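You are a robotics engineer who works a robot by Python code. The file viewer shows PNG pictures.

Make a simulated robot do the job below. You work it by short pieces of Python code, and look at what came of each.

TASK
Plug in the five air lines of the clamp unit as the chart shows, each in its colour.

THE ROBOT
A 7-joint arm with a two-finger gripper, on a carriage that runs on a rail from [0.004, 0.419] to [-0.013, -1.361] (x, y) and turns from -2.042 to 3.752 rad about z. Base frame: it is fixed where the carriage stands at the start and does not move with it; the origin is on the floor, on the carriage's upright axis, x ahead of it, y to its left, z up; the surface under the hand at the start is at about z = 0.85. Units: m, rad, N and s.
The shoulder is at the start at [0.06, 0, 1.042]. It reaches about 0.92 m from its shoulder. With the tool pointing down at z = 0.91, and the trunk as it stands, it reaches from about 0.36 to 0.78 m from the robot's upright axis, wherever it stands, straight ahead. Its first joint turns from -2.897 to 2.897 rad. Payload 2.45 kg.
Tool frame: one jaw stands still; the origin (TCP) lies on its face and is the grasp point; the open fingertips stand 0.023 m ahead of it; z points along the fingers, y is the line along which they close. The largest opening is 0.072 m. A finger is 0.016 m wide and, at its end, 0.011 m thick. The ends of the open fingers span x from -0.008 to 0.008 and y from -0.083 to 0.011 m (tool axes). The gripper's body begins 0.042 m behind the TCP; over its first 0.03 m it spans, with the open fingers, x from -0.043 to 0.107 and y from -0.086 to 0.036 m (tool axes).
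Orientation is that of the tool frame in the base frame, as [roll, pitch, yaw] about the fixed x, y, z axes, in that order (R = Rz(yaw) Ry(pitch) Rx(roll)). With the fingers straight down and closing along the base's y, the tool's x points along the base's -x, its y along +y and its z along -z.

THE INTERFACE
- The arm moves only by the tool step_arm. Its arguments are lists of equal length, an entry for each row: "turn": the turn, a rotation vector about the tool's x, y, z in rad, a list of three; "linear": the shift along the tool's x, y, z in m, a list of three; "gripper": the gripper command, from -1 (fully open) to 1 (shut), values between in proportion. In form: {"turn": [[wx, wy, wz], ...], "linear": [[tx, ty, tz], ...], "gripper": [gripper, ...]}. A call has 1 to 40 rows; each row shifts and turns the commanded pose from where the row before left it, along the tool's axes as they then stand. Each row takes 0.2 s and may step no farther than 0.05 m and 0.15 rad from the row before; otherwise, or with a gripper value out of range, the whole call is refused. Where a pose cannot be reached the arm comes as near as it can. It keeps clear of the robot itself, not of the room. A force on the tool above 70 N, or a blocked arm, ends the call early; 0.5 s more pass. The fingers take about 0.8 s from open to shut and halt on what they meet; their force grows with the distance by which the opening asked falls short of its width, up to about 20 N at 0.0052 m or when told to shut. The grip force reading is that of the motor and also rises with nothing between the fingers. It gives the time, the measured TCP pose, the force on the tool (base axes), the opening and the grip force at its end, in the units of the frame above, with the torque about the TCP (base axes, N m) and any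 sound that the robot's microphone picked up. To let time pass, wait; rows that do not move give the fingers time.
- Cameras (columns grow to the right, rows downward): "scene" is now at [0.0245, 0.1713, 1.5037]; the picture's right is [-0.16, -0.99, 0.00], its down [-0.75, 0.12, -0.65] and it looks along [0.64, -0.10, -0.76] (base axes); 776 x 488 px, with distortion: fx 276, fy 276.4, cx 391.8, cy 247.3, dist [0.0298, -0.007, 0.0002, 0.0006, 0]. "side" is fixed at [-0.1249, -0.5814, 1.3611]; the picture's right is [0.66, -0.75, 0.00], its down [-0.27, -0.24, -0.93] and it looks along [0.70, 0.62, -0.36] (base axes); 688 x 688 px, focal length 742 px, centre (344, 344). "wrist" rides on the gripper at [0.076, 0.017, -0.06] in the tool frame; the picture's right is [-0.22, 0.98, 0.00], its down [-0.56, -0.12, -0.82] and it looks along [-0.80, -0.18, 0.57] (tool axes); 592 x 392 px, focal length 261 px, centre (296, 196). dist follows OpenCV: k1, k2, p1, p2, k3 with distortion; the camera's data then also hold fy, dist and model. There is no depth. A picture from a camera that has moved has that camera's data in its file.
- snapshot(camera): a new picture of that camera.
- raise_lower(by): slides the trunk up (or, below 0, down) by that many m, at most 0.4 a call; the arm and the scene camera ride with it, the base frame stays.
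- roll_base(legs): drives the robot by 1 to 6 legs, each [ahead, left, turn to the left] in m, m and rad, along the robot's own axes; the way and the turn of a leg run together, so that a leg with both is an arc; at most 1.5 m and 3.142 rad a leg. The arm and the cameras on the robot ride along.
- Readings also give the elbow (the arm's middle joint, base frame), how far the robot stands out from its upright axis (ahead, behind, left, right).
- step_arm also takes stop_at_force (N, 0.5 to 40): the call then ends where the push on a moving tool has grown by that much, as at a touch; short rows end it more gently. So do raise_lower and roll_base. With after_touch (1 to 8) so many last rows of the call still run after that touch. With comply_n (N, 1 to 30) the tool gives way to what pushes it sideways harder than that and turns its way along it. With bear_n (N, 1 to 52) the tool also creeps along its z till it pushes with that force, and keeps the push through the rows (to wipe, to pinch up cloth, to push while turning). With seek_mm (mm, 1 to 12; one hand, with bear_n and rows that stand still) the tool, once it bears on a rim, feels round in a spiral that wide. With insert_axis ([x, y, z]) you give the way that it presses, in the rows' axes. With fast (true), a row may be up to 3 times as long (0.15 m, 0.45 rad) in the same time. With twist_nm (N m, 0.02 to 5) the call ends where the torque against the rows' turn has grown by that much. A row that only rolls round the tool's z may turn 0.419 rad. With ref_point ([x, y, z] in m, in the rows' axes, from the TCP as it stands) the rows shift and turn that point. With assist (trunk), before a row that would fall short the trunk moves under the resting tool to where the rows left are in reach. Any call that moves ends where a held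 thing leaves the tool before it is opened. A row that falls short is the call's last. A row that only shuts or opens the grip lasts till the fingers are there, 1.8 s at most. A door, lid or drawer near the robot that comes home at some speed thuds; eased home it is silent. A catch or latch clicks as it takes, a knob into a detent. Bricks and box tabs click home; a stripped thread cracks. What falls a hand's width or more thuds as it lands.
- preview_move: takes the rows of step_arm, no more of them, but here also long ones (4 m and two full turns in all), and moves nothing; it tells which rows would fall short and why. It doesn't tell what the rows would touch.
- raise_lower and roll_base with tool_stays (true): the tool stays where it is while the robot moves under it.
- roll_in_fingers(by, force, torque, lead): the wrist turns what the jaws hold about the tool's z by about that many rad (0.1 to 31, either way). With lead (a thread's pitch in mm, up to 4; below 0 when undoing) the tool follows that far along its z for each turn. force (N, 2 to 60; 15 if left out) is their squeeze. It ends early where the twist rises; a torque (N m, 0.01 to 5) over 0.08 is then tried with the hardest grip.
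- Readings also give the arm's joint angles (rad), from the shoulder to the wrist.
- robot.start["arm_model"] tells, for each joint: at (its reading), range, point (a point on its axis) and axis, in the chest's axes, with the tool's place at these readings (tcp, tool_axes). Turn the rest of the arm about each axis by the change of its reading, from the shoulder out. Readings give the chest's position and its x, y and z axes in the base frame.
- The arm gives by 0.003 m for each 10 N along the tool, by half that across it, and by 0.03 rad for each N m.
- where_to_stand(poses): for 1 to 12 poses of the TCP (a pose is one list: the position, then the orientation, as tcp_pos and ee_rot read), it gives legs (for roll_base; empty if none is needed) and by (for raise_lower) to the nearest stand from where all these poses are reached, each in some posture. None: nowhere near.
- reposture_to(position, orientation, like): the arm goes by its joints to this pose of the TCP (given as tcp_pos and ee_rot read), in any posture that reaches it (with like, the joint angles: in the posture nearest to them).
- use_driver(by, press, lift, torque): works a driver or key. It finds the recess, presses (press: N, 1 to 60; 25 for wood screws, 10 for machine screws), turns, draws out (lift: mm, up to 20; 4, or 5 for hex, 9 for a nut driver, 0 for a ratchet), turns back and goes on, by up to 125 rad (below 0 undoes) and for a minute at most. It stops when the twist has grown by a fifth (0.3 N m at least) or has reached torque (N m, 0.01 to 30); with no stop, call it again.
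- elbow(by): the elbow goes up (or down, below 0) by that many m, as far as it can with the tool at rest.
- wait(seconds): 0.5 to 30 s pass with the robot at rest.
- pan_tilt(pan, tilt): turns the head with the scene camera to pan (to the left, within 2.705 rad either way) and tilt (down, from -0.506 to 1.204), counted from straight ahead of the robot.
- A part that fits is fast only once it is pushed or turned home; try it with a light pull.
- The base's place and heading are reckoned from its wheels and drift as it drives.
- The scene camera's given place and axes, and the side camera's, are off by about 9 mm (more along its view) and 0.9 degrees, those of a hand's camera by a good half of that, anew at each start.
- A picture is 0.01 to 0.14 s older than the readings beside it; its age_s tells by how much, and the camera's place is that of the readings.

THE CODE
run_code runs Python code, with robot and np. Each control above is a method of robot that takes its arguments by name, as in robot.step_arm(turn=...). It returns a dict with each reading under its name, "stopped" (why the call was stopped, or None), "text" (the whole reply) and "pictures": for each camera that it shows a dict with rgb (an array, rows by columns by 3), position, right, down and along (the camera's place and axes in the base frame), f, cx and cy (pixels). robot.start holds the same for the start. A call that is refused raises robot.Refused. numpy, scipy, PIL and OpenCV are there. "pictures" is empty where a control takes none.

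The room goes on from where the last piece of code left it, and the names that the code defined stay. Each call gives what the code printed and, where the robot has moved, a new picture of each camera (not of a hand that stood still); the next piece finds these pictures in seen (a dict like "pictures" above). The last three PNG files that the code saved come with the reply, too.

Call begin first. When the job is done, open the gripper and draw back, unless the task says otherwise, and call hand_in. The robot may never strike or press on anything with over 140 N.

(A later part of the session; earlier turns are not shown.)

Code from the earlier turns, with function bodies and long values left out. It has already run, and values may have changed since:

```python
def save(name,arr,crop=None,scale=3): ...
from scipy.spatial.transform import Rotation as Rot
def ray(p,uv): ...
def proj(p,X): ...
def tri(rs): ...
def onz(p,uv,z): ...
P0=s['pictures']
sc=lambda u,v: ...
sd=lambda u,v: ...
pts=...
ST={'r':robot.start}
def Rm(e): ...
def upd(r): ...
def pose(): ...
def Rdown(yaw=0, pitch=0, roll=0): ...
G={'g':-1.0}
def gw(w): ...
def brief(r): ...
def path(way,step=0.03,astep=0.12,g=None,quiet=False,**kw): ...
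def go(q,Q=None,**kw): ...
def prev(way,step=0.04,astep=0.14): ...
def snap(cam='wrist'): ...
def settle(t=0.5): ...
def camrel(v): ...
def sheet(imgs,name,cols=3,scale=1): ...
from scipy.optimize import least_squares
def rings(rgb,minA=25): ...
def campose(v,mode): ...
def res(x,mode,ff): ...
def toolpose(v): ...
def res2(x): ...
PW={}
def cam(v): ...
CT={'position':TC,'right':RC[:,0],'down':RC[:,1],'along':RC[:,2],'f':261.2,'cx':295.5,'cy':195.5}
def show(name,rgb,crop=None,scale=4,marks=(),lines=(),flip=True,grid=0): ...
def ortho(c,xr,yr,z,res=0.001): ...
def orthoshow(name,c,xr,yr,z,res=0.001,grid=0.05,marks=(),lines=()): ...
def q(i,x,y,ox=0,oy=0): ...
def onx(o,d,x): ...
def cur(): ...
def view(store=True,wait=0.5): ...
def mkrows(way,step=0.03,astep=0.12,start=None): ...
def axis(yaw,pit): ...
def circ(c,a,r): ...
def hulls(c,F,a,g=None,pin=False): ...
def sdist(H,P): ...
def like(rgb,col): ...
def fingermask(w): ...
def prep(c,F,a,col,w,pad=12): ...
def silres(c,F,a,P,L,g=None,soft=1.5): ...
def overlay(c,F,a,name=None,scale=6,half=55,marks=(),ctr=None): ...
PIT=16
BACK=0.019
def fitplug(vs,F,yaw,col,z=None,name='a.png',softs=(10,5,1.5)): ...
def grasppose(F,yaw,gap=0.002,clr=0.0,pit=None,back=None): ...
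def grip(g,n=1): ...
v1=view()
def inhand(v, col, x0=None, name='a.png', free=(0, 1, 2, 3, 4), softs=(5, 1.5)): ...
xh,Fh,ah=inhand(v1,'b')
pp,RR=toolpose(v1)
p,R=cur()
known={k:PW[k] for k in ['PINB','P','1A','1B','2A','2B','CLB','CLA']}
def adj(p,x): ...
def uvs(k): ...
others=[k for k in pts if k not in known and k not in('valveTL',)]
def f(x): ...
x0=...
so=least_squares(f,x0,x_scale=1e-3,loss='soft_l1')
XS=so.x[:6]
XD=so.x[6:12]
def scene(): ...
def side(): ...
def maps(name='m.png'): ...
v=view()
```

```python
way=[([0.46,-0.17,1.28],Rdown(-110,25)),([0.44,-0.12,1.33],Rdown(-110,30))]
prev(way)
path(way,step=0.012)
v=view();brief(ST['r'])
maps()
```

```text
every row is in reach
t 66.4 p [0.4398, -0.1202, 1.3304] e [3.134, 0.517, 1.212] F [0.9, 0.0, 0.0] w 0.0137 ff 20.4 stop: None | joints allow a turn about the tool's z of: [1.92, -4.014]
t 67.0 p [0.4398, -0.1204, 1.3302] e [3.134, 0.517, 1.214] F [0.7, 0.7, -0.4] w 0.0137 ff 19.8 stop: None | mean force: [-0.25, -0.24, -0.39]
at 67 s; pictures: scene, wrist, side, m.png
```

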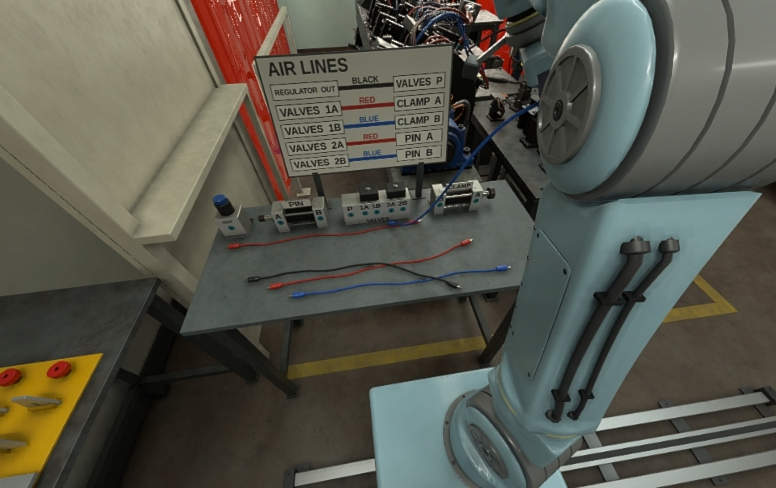

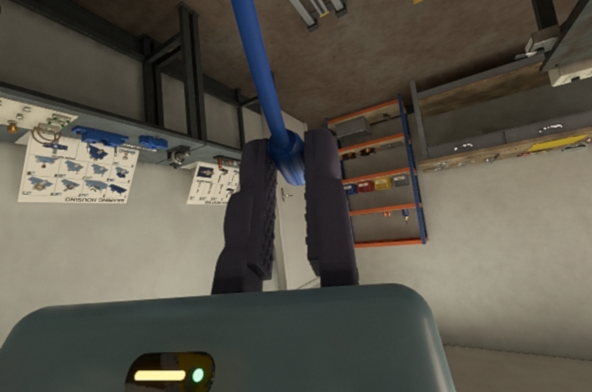

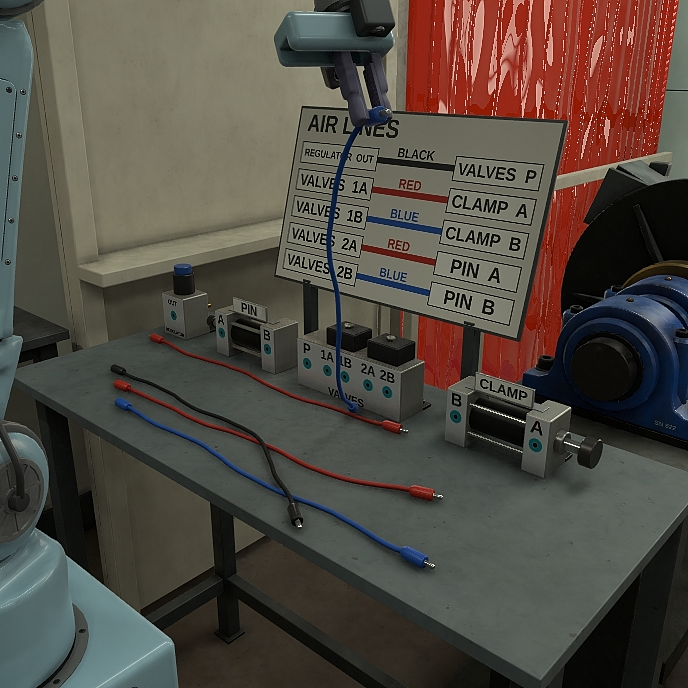

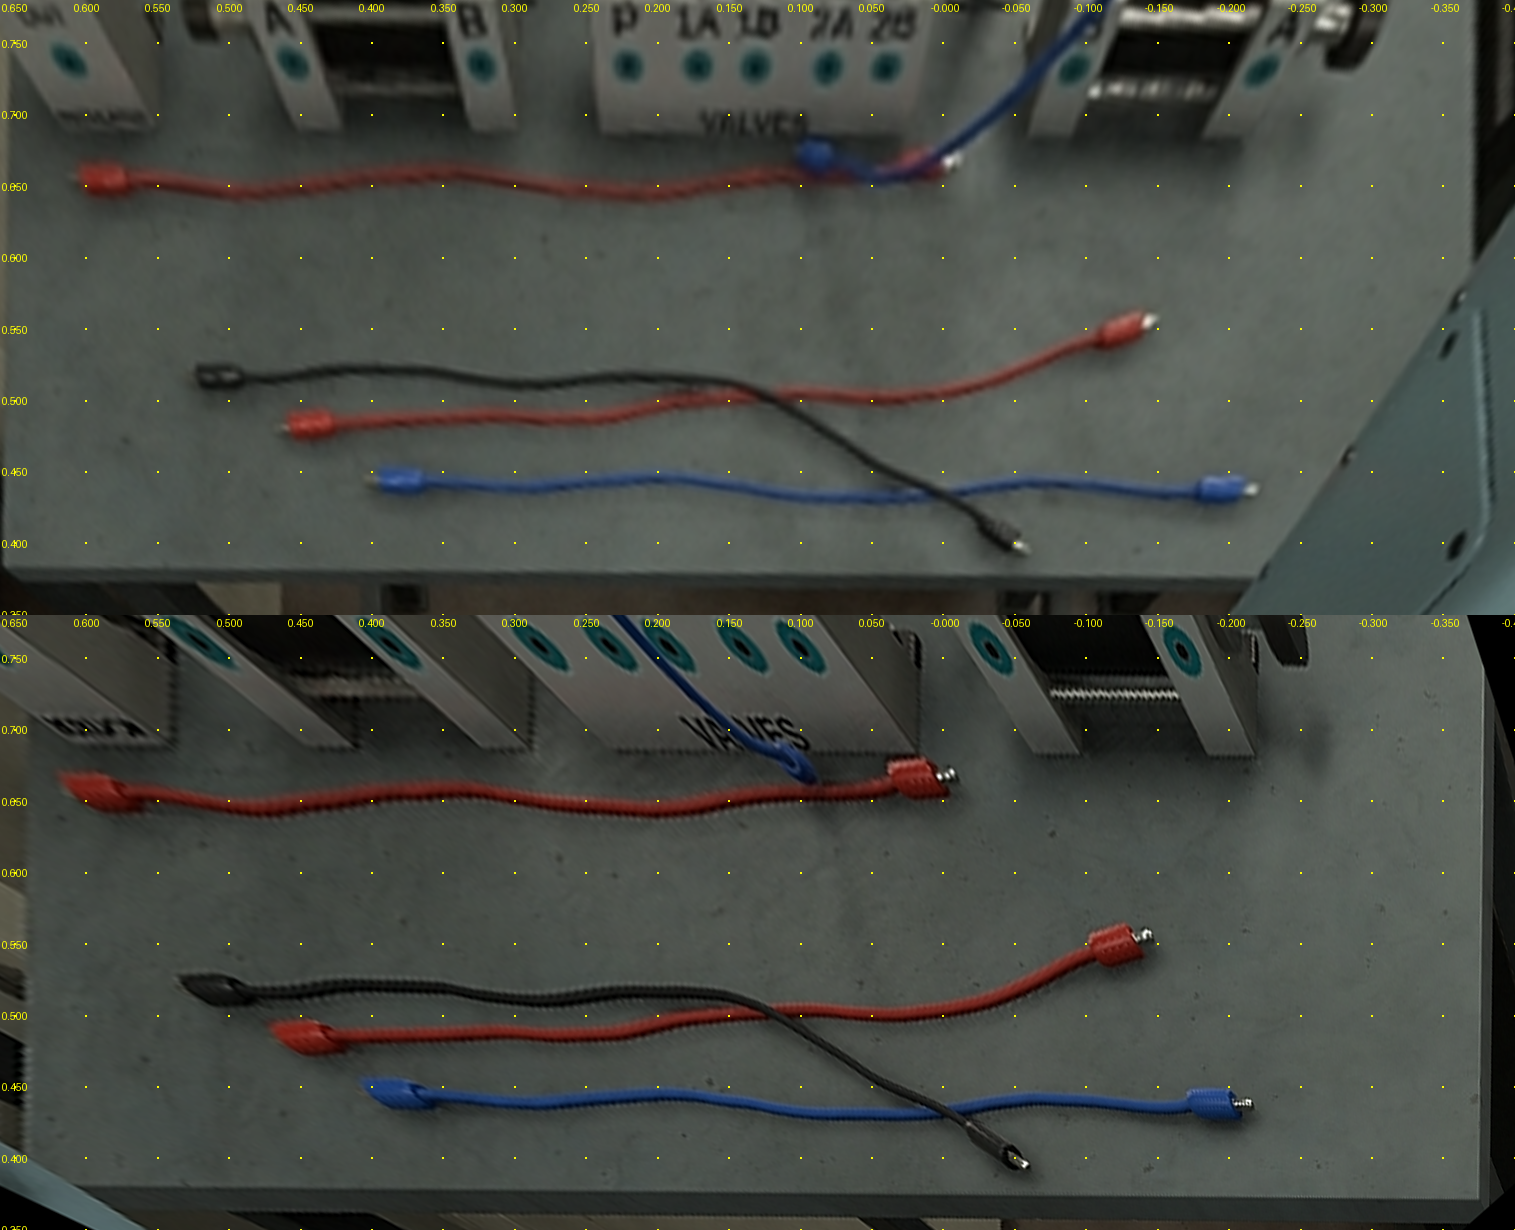

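```python
way=[([0.56,-0.01,1.385],Rdown(-110,35)),([0.60,0.01,1.44],Rdown(-110,35))]
prev(way)
path(way,step=0.008)
settle(1.0);v=view();brief(ST['r'])
```

```text
would fall short: row 5, 6, 7 (row 5: joint 6 at its end (1 is at the shoulder); short by 0.022 m and 0.017 rad; no clear posture reaches the last pose from here; with assist the robot looks for a place from which the rows are in reach)
t 71.5 p [0.5451, -0.0222, 1.3775] e [3.135, 0.602, 1.223] F [-0.3, -0.1, -0.9] w 0.0137 ff 20.1 stop: None | out of reach, approached as far as the arm can: row 20 (row 20: joint 6 at its end (1 is at the shoulder); short by 0.006 m and 0.0 rad) ; joints allow a turn about the tool's z of: [2.967, -3.142]
t 73.1 p [0.5452, -0.0222, 1.3772] e [3.137, 0.602, 1.223] F [-0.1, 0.5, -0.3] w 0.0137 ff 19.8 stop: None | mean force: [0.1, 0.19, -0.43]
at 73 s; pictures: scene, wrist, side
```

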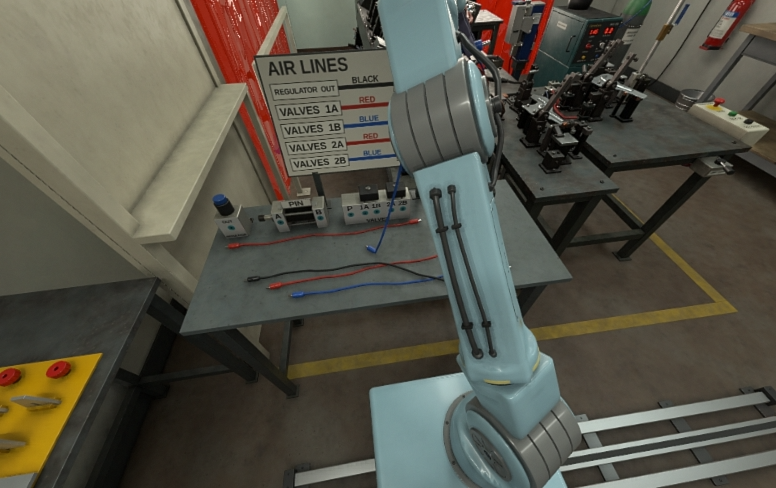

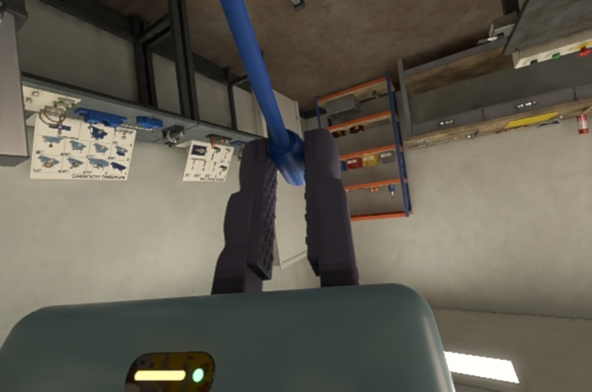

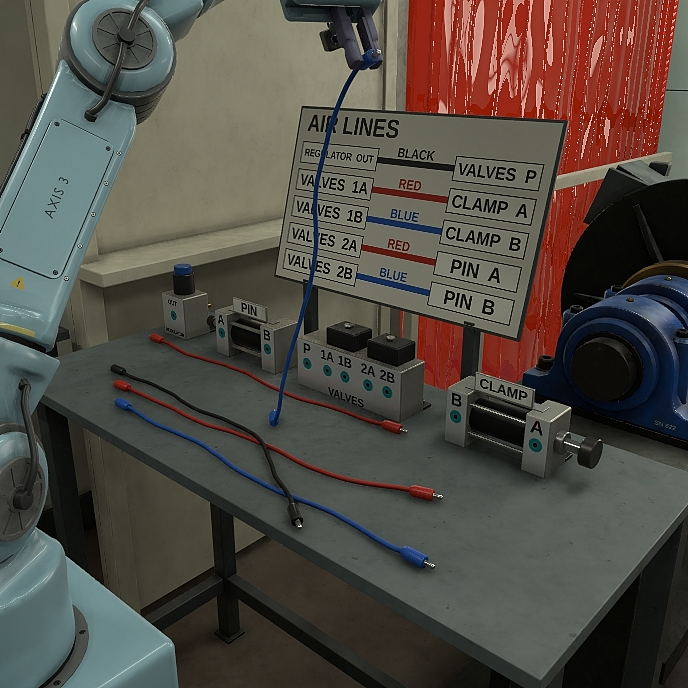

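```python
_path=path
def path(way,step=0.03,astep=0.12,g=None,quiet=False,check=True,**kw):
    if check:
        T,L=mkrows(way,0.05,0.15)
        if len(T)>40: T,L=mkrows(way,1,3)
        t=robot.preview_move(turn=T,linear=L,gripper=[G['g']]*len(T))['text']
        if not t.startswith('every row is in reach'): raise RuntimeError(t)
    return _path(way,step,astep,g,quiet,**kw)
a=scene();b=side()
show('a.png',a['rgb'],(330,190,450,280),8,flip=False,grid=10)
show('b.png',b['rgb'],(220,350,340,460),8,flip=False,grid=10)
print(ST['r']['joint angles'])
```

```text
[-0.445, 0.607, -0.867, 0.658, -1.485, 2.88, 0.197]
at 73 s; pictures: a.png, b.png
```

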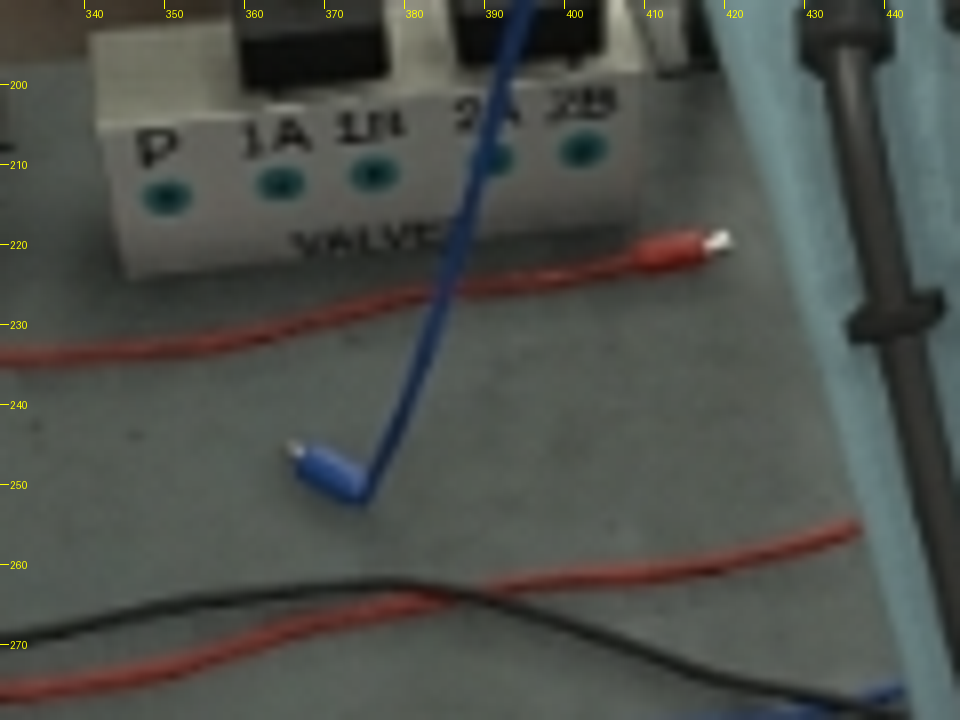

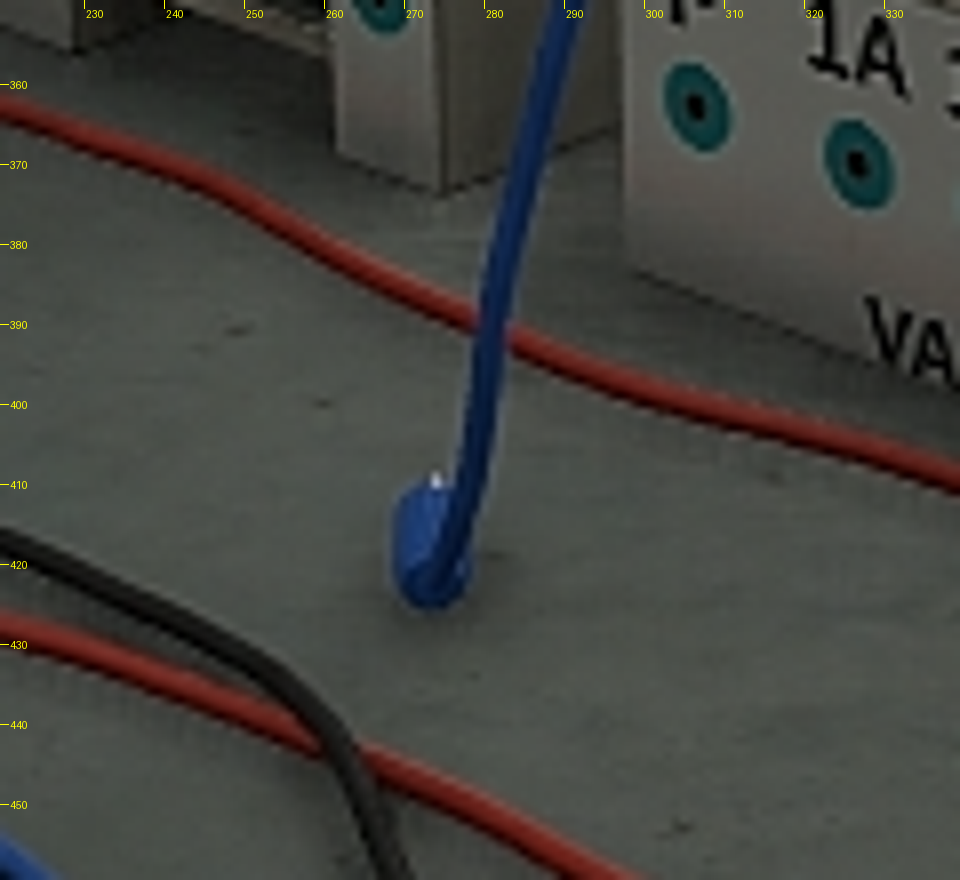

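```python
print(tri([ray(a,(366,245.3)),ray(b,(274,409.5))]),tri([ray(a,(374.7,251)),ray(b,(273.5,422))]))
def curvepts(c,col,box=None,thr=0.6):
    L=like(c['rgb'],col)>thr
    if box: 
        m=np.zeros_like(L);m[box[1]:box[3],box[0]:box[2]]=1;L&=m
    return np.argwhere(L)[:,::-1].astype(float)
A=curvepts(a,'b',(360,160,410,256));B=curvepts(b,'b',(260,230,340,430))
for row in (172,190,210,225,235,240,244,247,250):
    k=(A[:,1]==row)&((A[:,0]>375.5))
    if not k.any(): continue
    uv=A[k].mean(0);o,d=ray(a,uv);ts=np.linspace(0.4,1.0,1200);X=o+np.outer(ts,d);U=proj(b,X)
    e=np.min(np.linalg.norm(U[:,None]-B[None],axis=2),1);ok=e<0.75
    print(row,X[ok].mean(0) if ok.any() else None,ok.sum())
show('b.png',b['rgb'],(290,0,410,140),7,flip=False,grid=10)
```

```text
(array([0.582 , 0.1811, 0.8605]), [np.float64(0.0003381646121504757), np.float64(0.0003381646121505616)]) (array([0.5582, 0.1573, 0.8563]), [np.float64(0.00015526506717426287), np.float64(0.00015526506717428187)])
172 [0.5705 0.0815 1.1192] 13
190 [0.5683 0.0917 1.0697] 22
210 [0.5606 0.1067 1.0124] 18
225 [0.5563 0.1222 0.9636] 21
235 [0.5532 0.1311 0.9283] 18
240 [0.5569 0.1389 0.9043] 23
244 [0.5581 0.1441 0.8861] 20
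247 [0.5561 0.1494 0.8758] 35
250 [0.5541 0.1533 0.8649] 55
at 73 s; pictures: b.png
```

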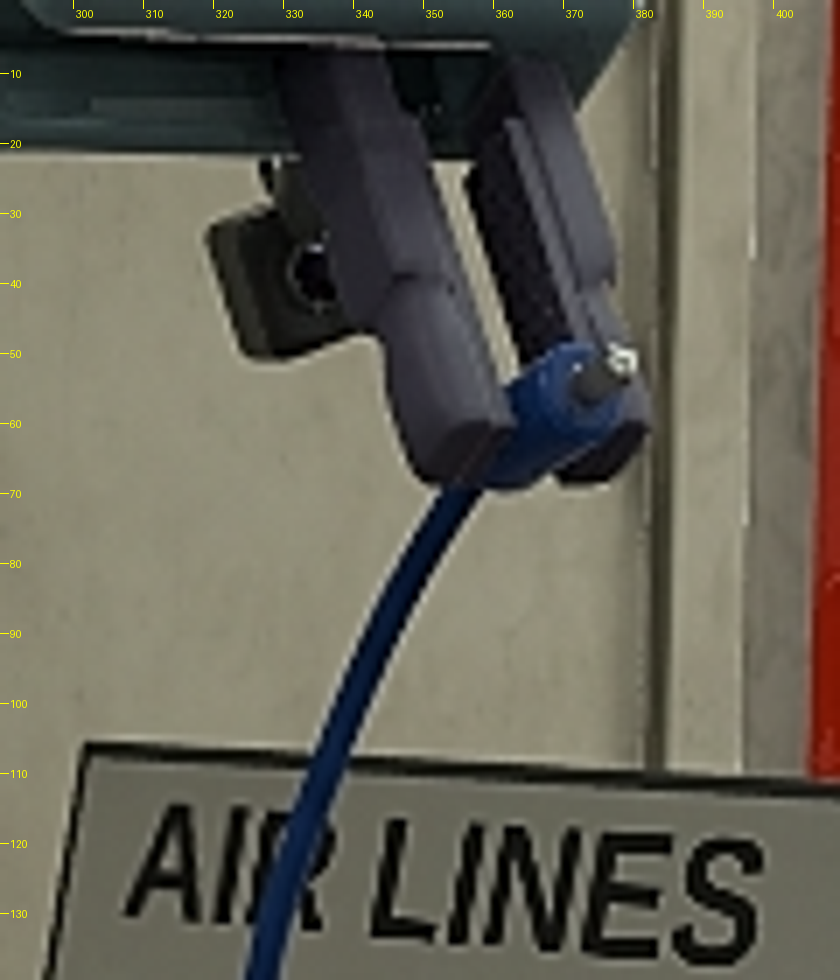

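```python
for way in ([([0.53,0.0,1.39],Rdown(-90,25)),([0.53,0.03,1.45],Rdown(-80,25)),([0.54,0.20,1.45],Rdown(-70,25))],
            [([0.53,0.0,1.39],Rdown(-90,25)),([0.53,0.03,1.45],Rdown(-60,25)),([0.58,0.22,1.45],Rdown(-50,25))],
            [([0.53,0.0,1.39],Rdown(-85,25)),([0.55,0.03,1.45],Rdown(-75,25,15)),([0.58,0.22,1.45],Rdown(-75,25,15))]):
    prev(way)
```

```text
would fall short: row 5, 6, 7, 8, 9, 10 (row 5: joint 6 at its end (1 is at the shoulder); short by 0.026 m and 0.07 rad; no clear posture reaches the last pose from here; with assist the robot looks for a place from which the rows are in reach)
would fall short: row 9, 10, 11, 12 (row 9: joint 6 at its end (1 is at the shoulder); short by 0.04 m and 0.035 rad; no clear posture reaches the last pose from here; with assist the robot looks for a place from which the rows are in reach)
would fall short: row 9, 10, 11, 12 (row 9: the arm is stretched; short by 0.009 m and 0.0 rad; no clear posture reaches the last pose from here; with assist the robot looks for a place from which the rows are in reach)
at 73 s; pictures: scene, wrist, side
```

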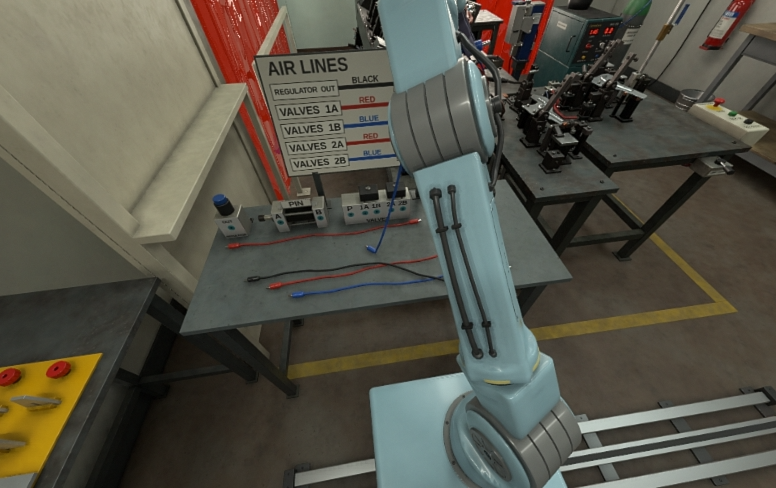

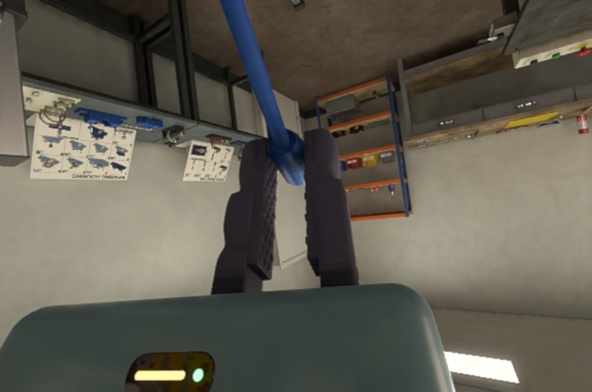

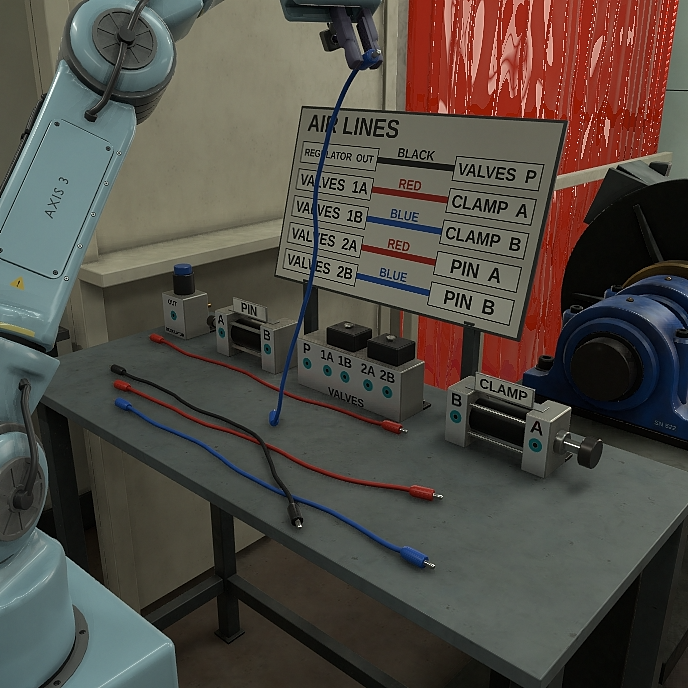

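```python
r=upd(robot.raise_lower(by=0.055));brief(r)
settle(1.0)
way=[([0.55,0.03,1.44],Rdown(-95,30,10)),([0.585,0.21,1.44],Rdown(-85,30,20))]
prev(way)
a=scene();b=side()
show('a.png',a['rgb'],(330,190,450,280),6,flip=False,grid=10)
show('b.png',b['rgb'],(220,330,340,440),6,flip=False,grid=10)
```

```text
t 74.4 p [0.5453, -0.0237, 1.4322] e [3.137, 0.602, 1.223] F [-1.0, -0.6, -0.8] w 0.0137 ff 20.1 stop: None | 
would fall short: row 8 (row 8: the arm is stretched; short by 0.011 m and 0.017 rad; no clear posture reaches the last pose from here; it does with the tool turned by [0.314, -0.297, 0.297] rad about the base axes; with assist the robot looks for a place from which the rows are in reach)
at 76 s; pictures: scene, wrist, side, a.png, b.png
```

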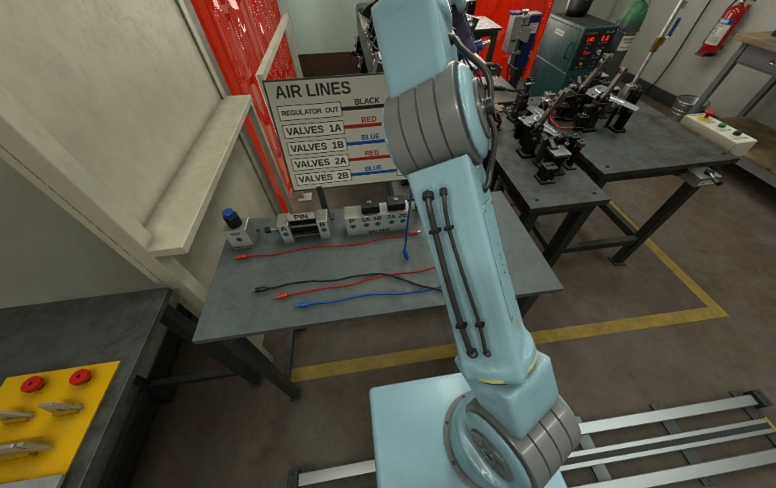

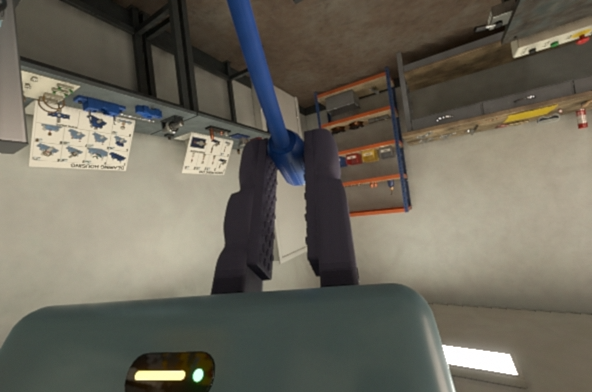

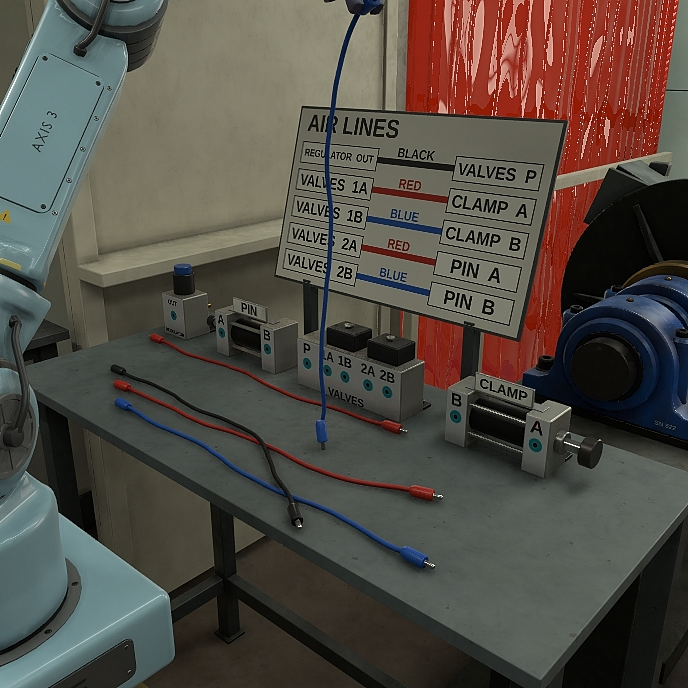

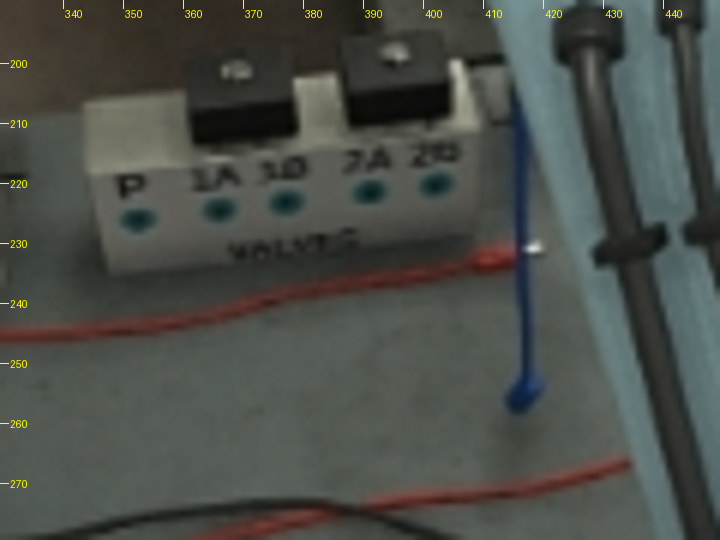

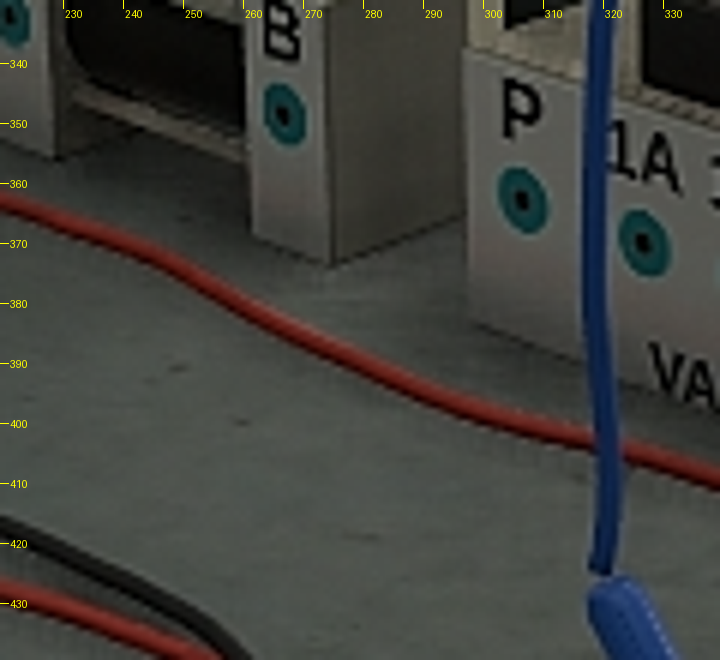

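```python
r=upd(robot.roll_base(legs=[[0,0.20,0]]));brief(r);print(r['robot x, y, heading'])
settle(15)
def lowblue(c,col='b',box=None):
    P=curvepts(c,col,box);return P
tr=[]
for i in range(6):
    settle(0.5);b=side();tr.append(np.array(show(None,b['rgb'],(160,330,340,460),2.5,flip=False,grid=20)))
sheet(tr,'a.png',3)
```

```text
t 80.8 p [0.5469, 0.1729, 1.4328] e [3.137, 0.602, 1.223] F [-0.2, 0.0, -0.7] w 0.0137 ff 19.8 stop: None | 
[0.0009, 0.1945, -0.002]
at 99 s; pictures: scene, wrist, side, a.png
```

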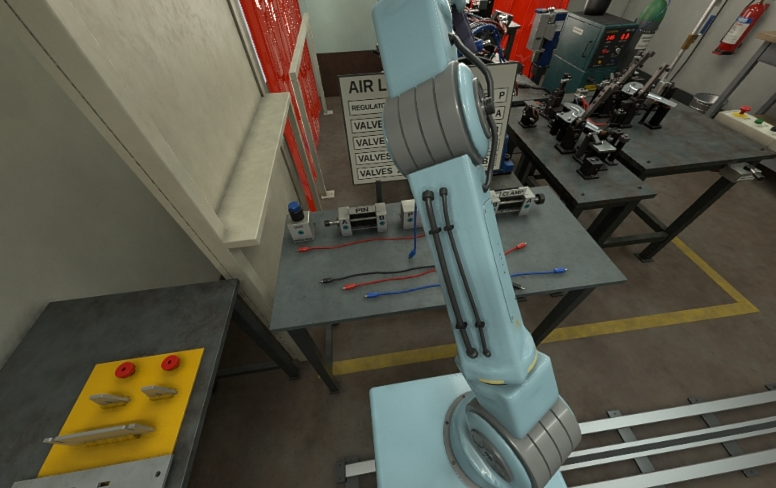

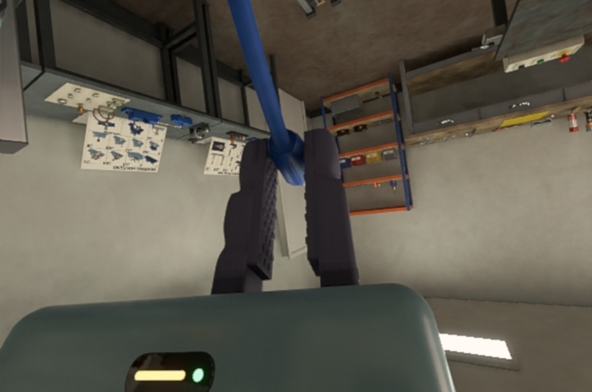

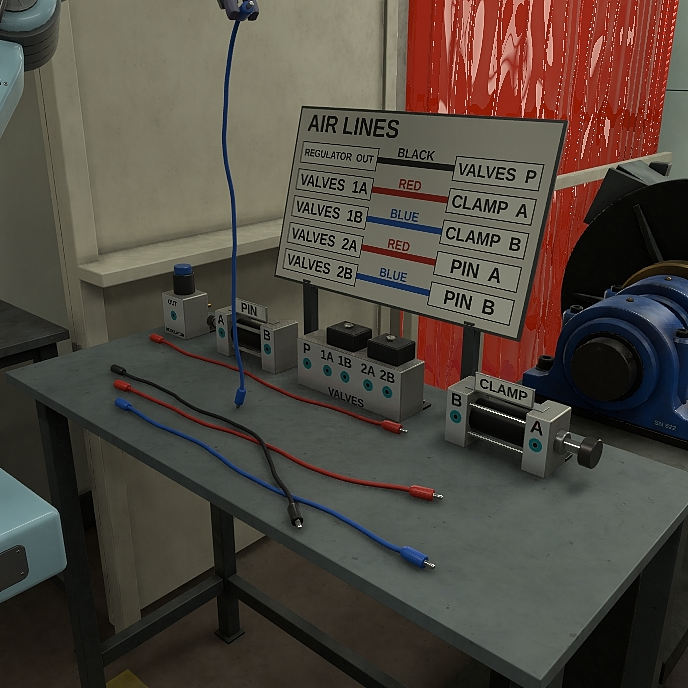

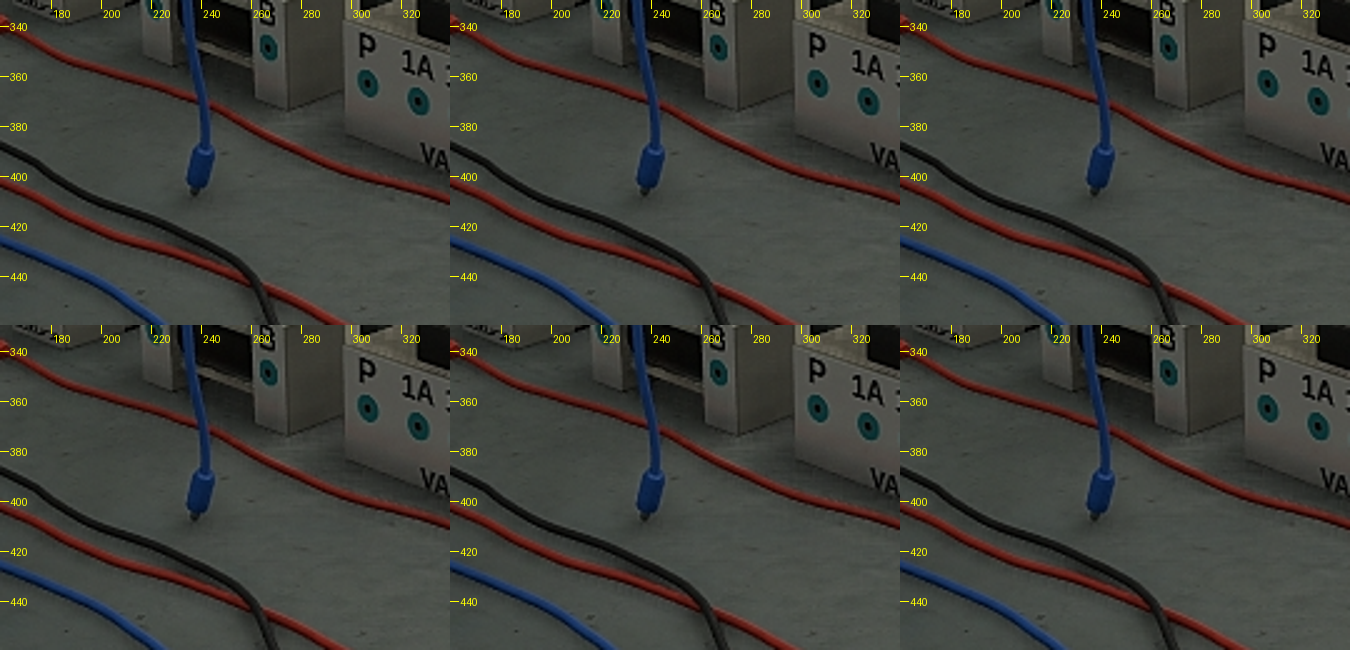

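```python
a=scene();b=side();print(tri([ray(a,(411,258)),ray(b,(237.5,407))]))
path([([0.55,0.20,1.445],Rdown(-100,32,8)),([0.57,0.31,1.445],Rdown(-92,32,16))],step=0.005)
settle(6)
a=scene();b=side()
show('a.png',a['rgb'],(330,200,450,290),6,flip=False,grid=10)
show('b.png',b['rgb'],(140,320,260,430),6,flip=False,grid=10)
```

```text
(array([0.5585, 0.2392, 0.8544]), [np.float64(0.0005581131355369989), np.float64(0.0005581131355372912)])
t 105.2 p [0.5698, 0.309, 1.4472] e [2.818, 0.534, 1.361] F [0.4, -0.2, -1.0] w 0.0137 ff 20.0 stop: None | joints allow a turn about the tool's z of: [2.967, -3.84]
at 111 s; pictures: scene, wrist, side, a.png, b.png
```

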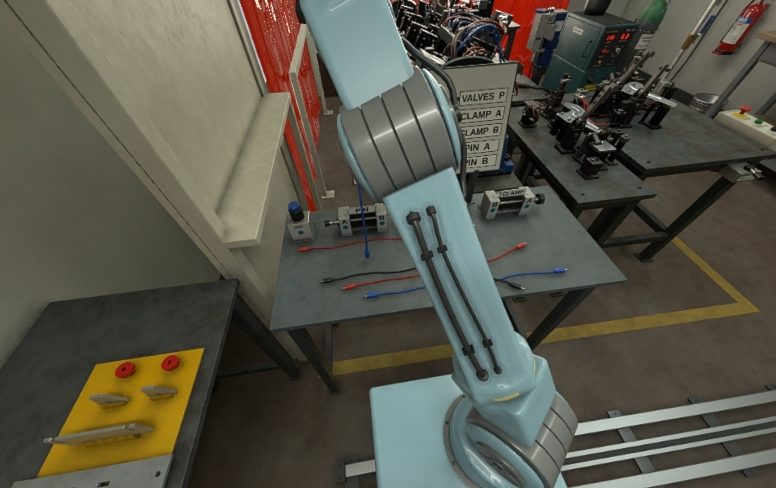

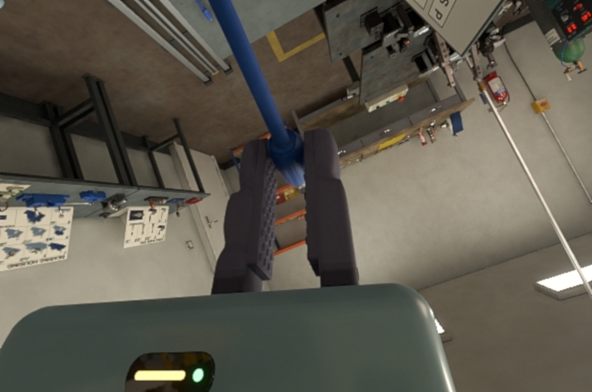

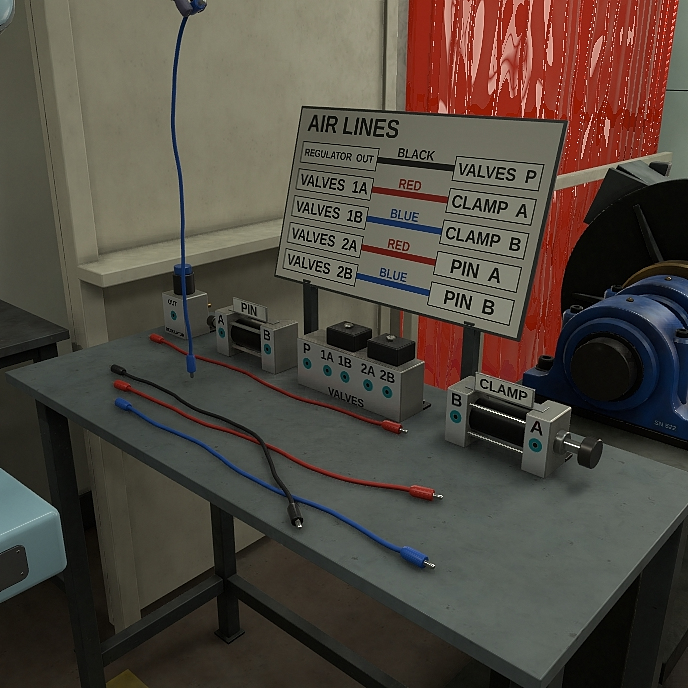

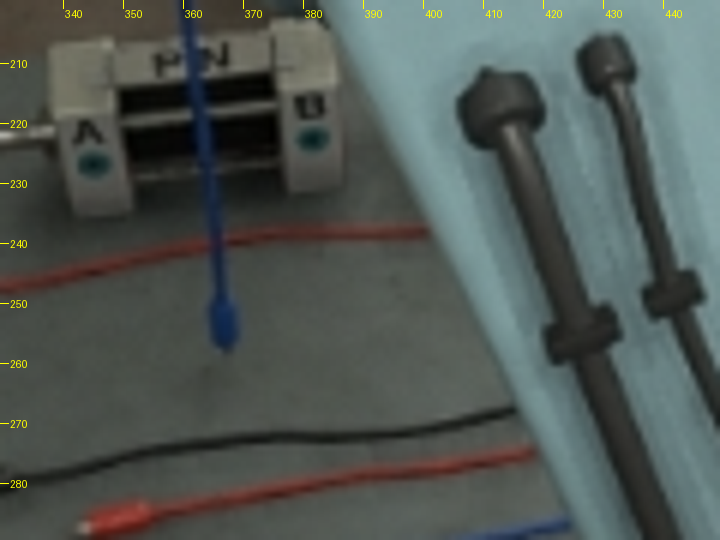

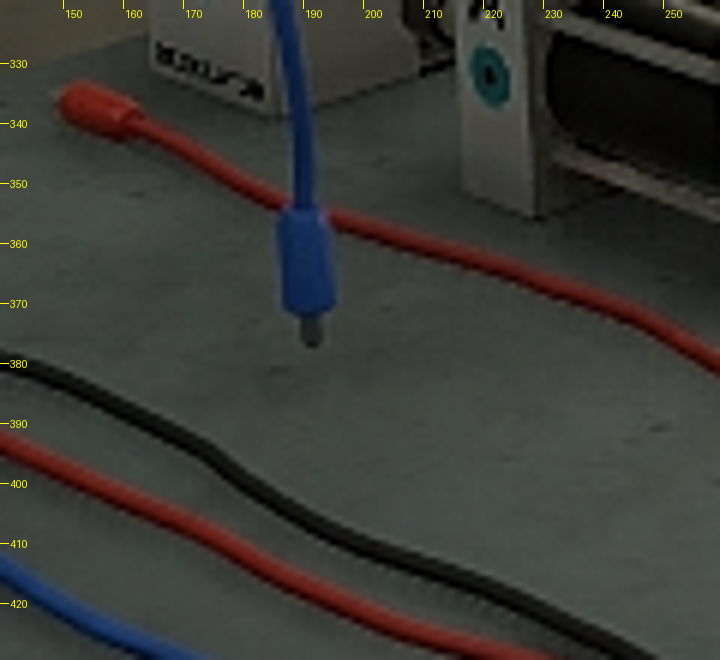

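```python
path([([0.58,0.28,1.425],Rdown(-92,32,14)),([0.59,0.21,1.385],Rdown(-90,30,10)),([0.585,0.08,1.28],Rdown(-85,22,5)),([0.58,-0.03,1.14],Rdown(-70,16,0))],step=0.01)
settle(1)
maps()
```

```text
t 121.9 p [0.5802, -0.0299, 1.1393] e [3.137, 0.274, 1.921] F [0.2, 0.2, -0.4] w 0.0137 ff 20.3 stop: None | joints allow a turn about the tool's z of: [4.363, -4.014]
at 123 s; pictures: scene, wrist, side, m.png
```

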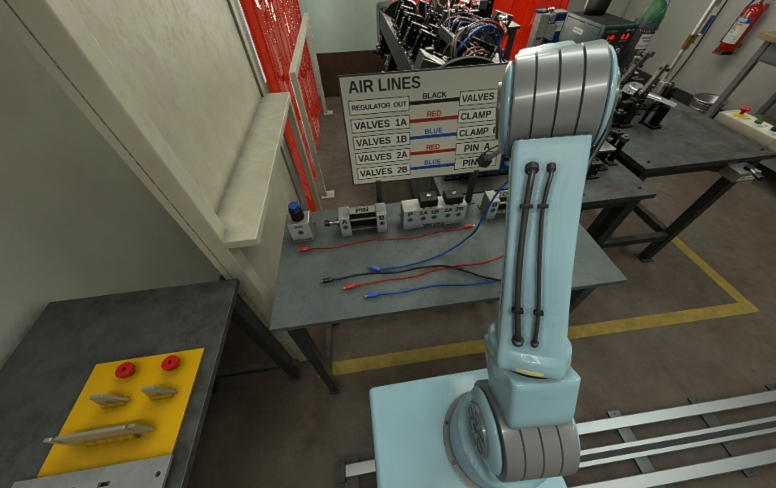

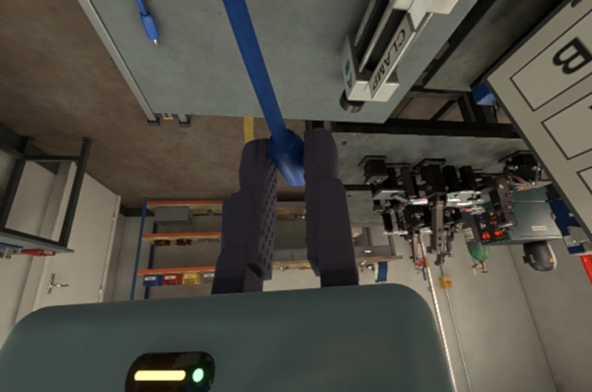

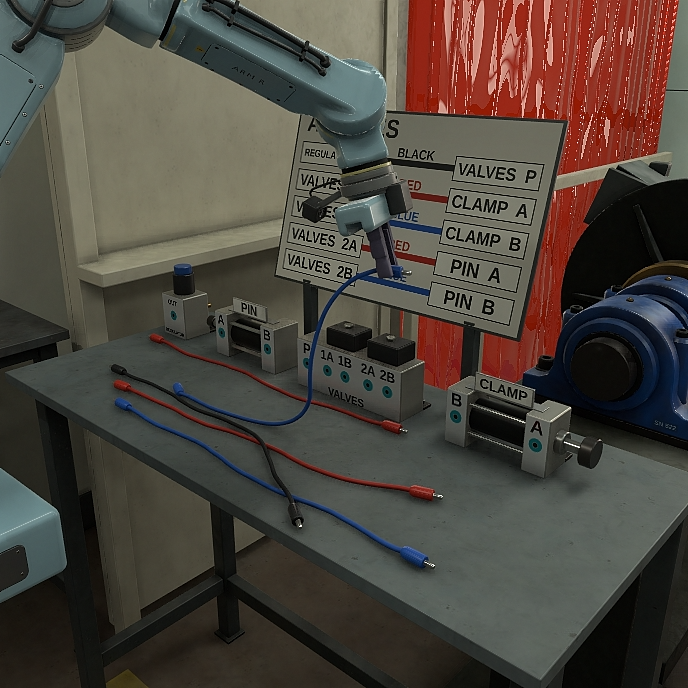

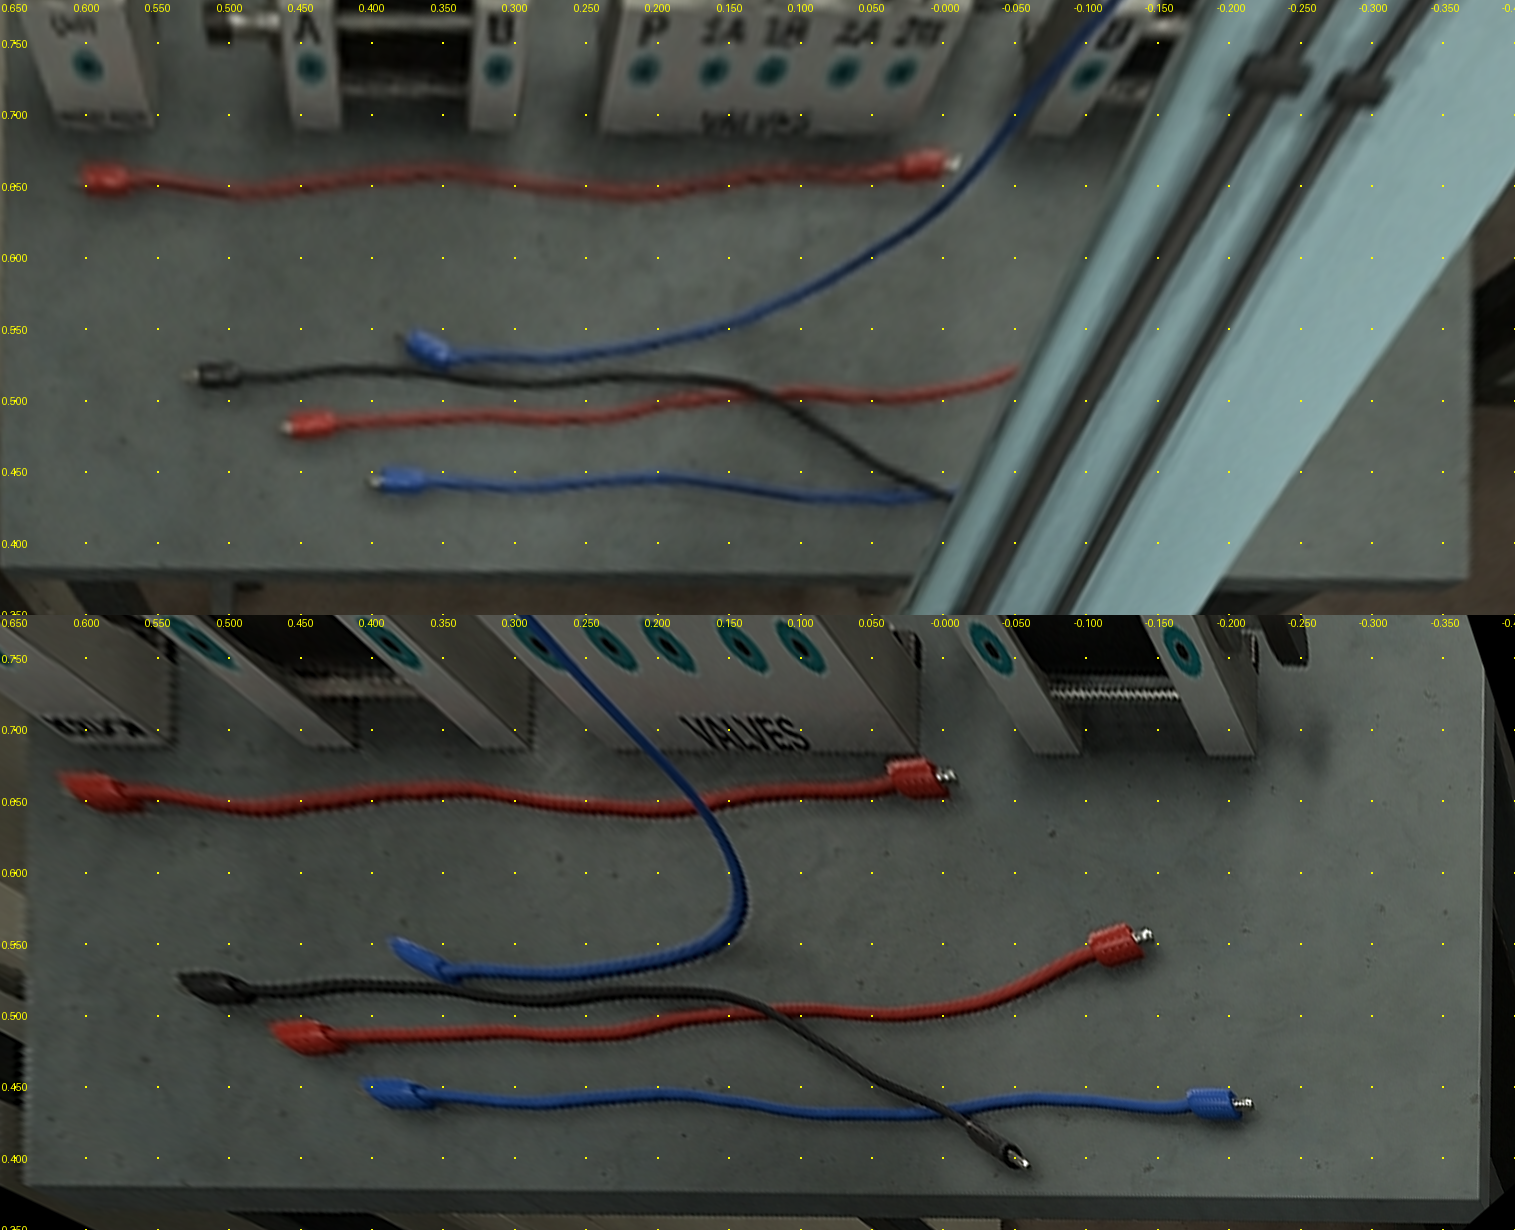

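```python
path([([0.62,0.09,1.27],Rdown(-70,25,12)),([0.67,0.16,1.34],Rdown(-65,32,22)),([0.685,0.16,1.365],Rdown(-65,32,25))],step=0.012)
settle(1)
maps()
```

```text
t 129.1 p [0.6842, 0.1589, 1.3631] e [2.638, 0.504, 1.748] F [-0.1, 1.1, -0.2] w 0.0137 ff 19.3 stop: None | joints allow a turn about the tool's z of: [3.316, -4.189]
at 131 s; pictures: scene, wrist, side, m.png
```

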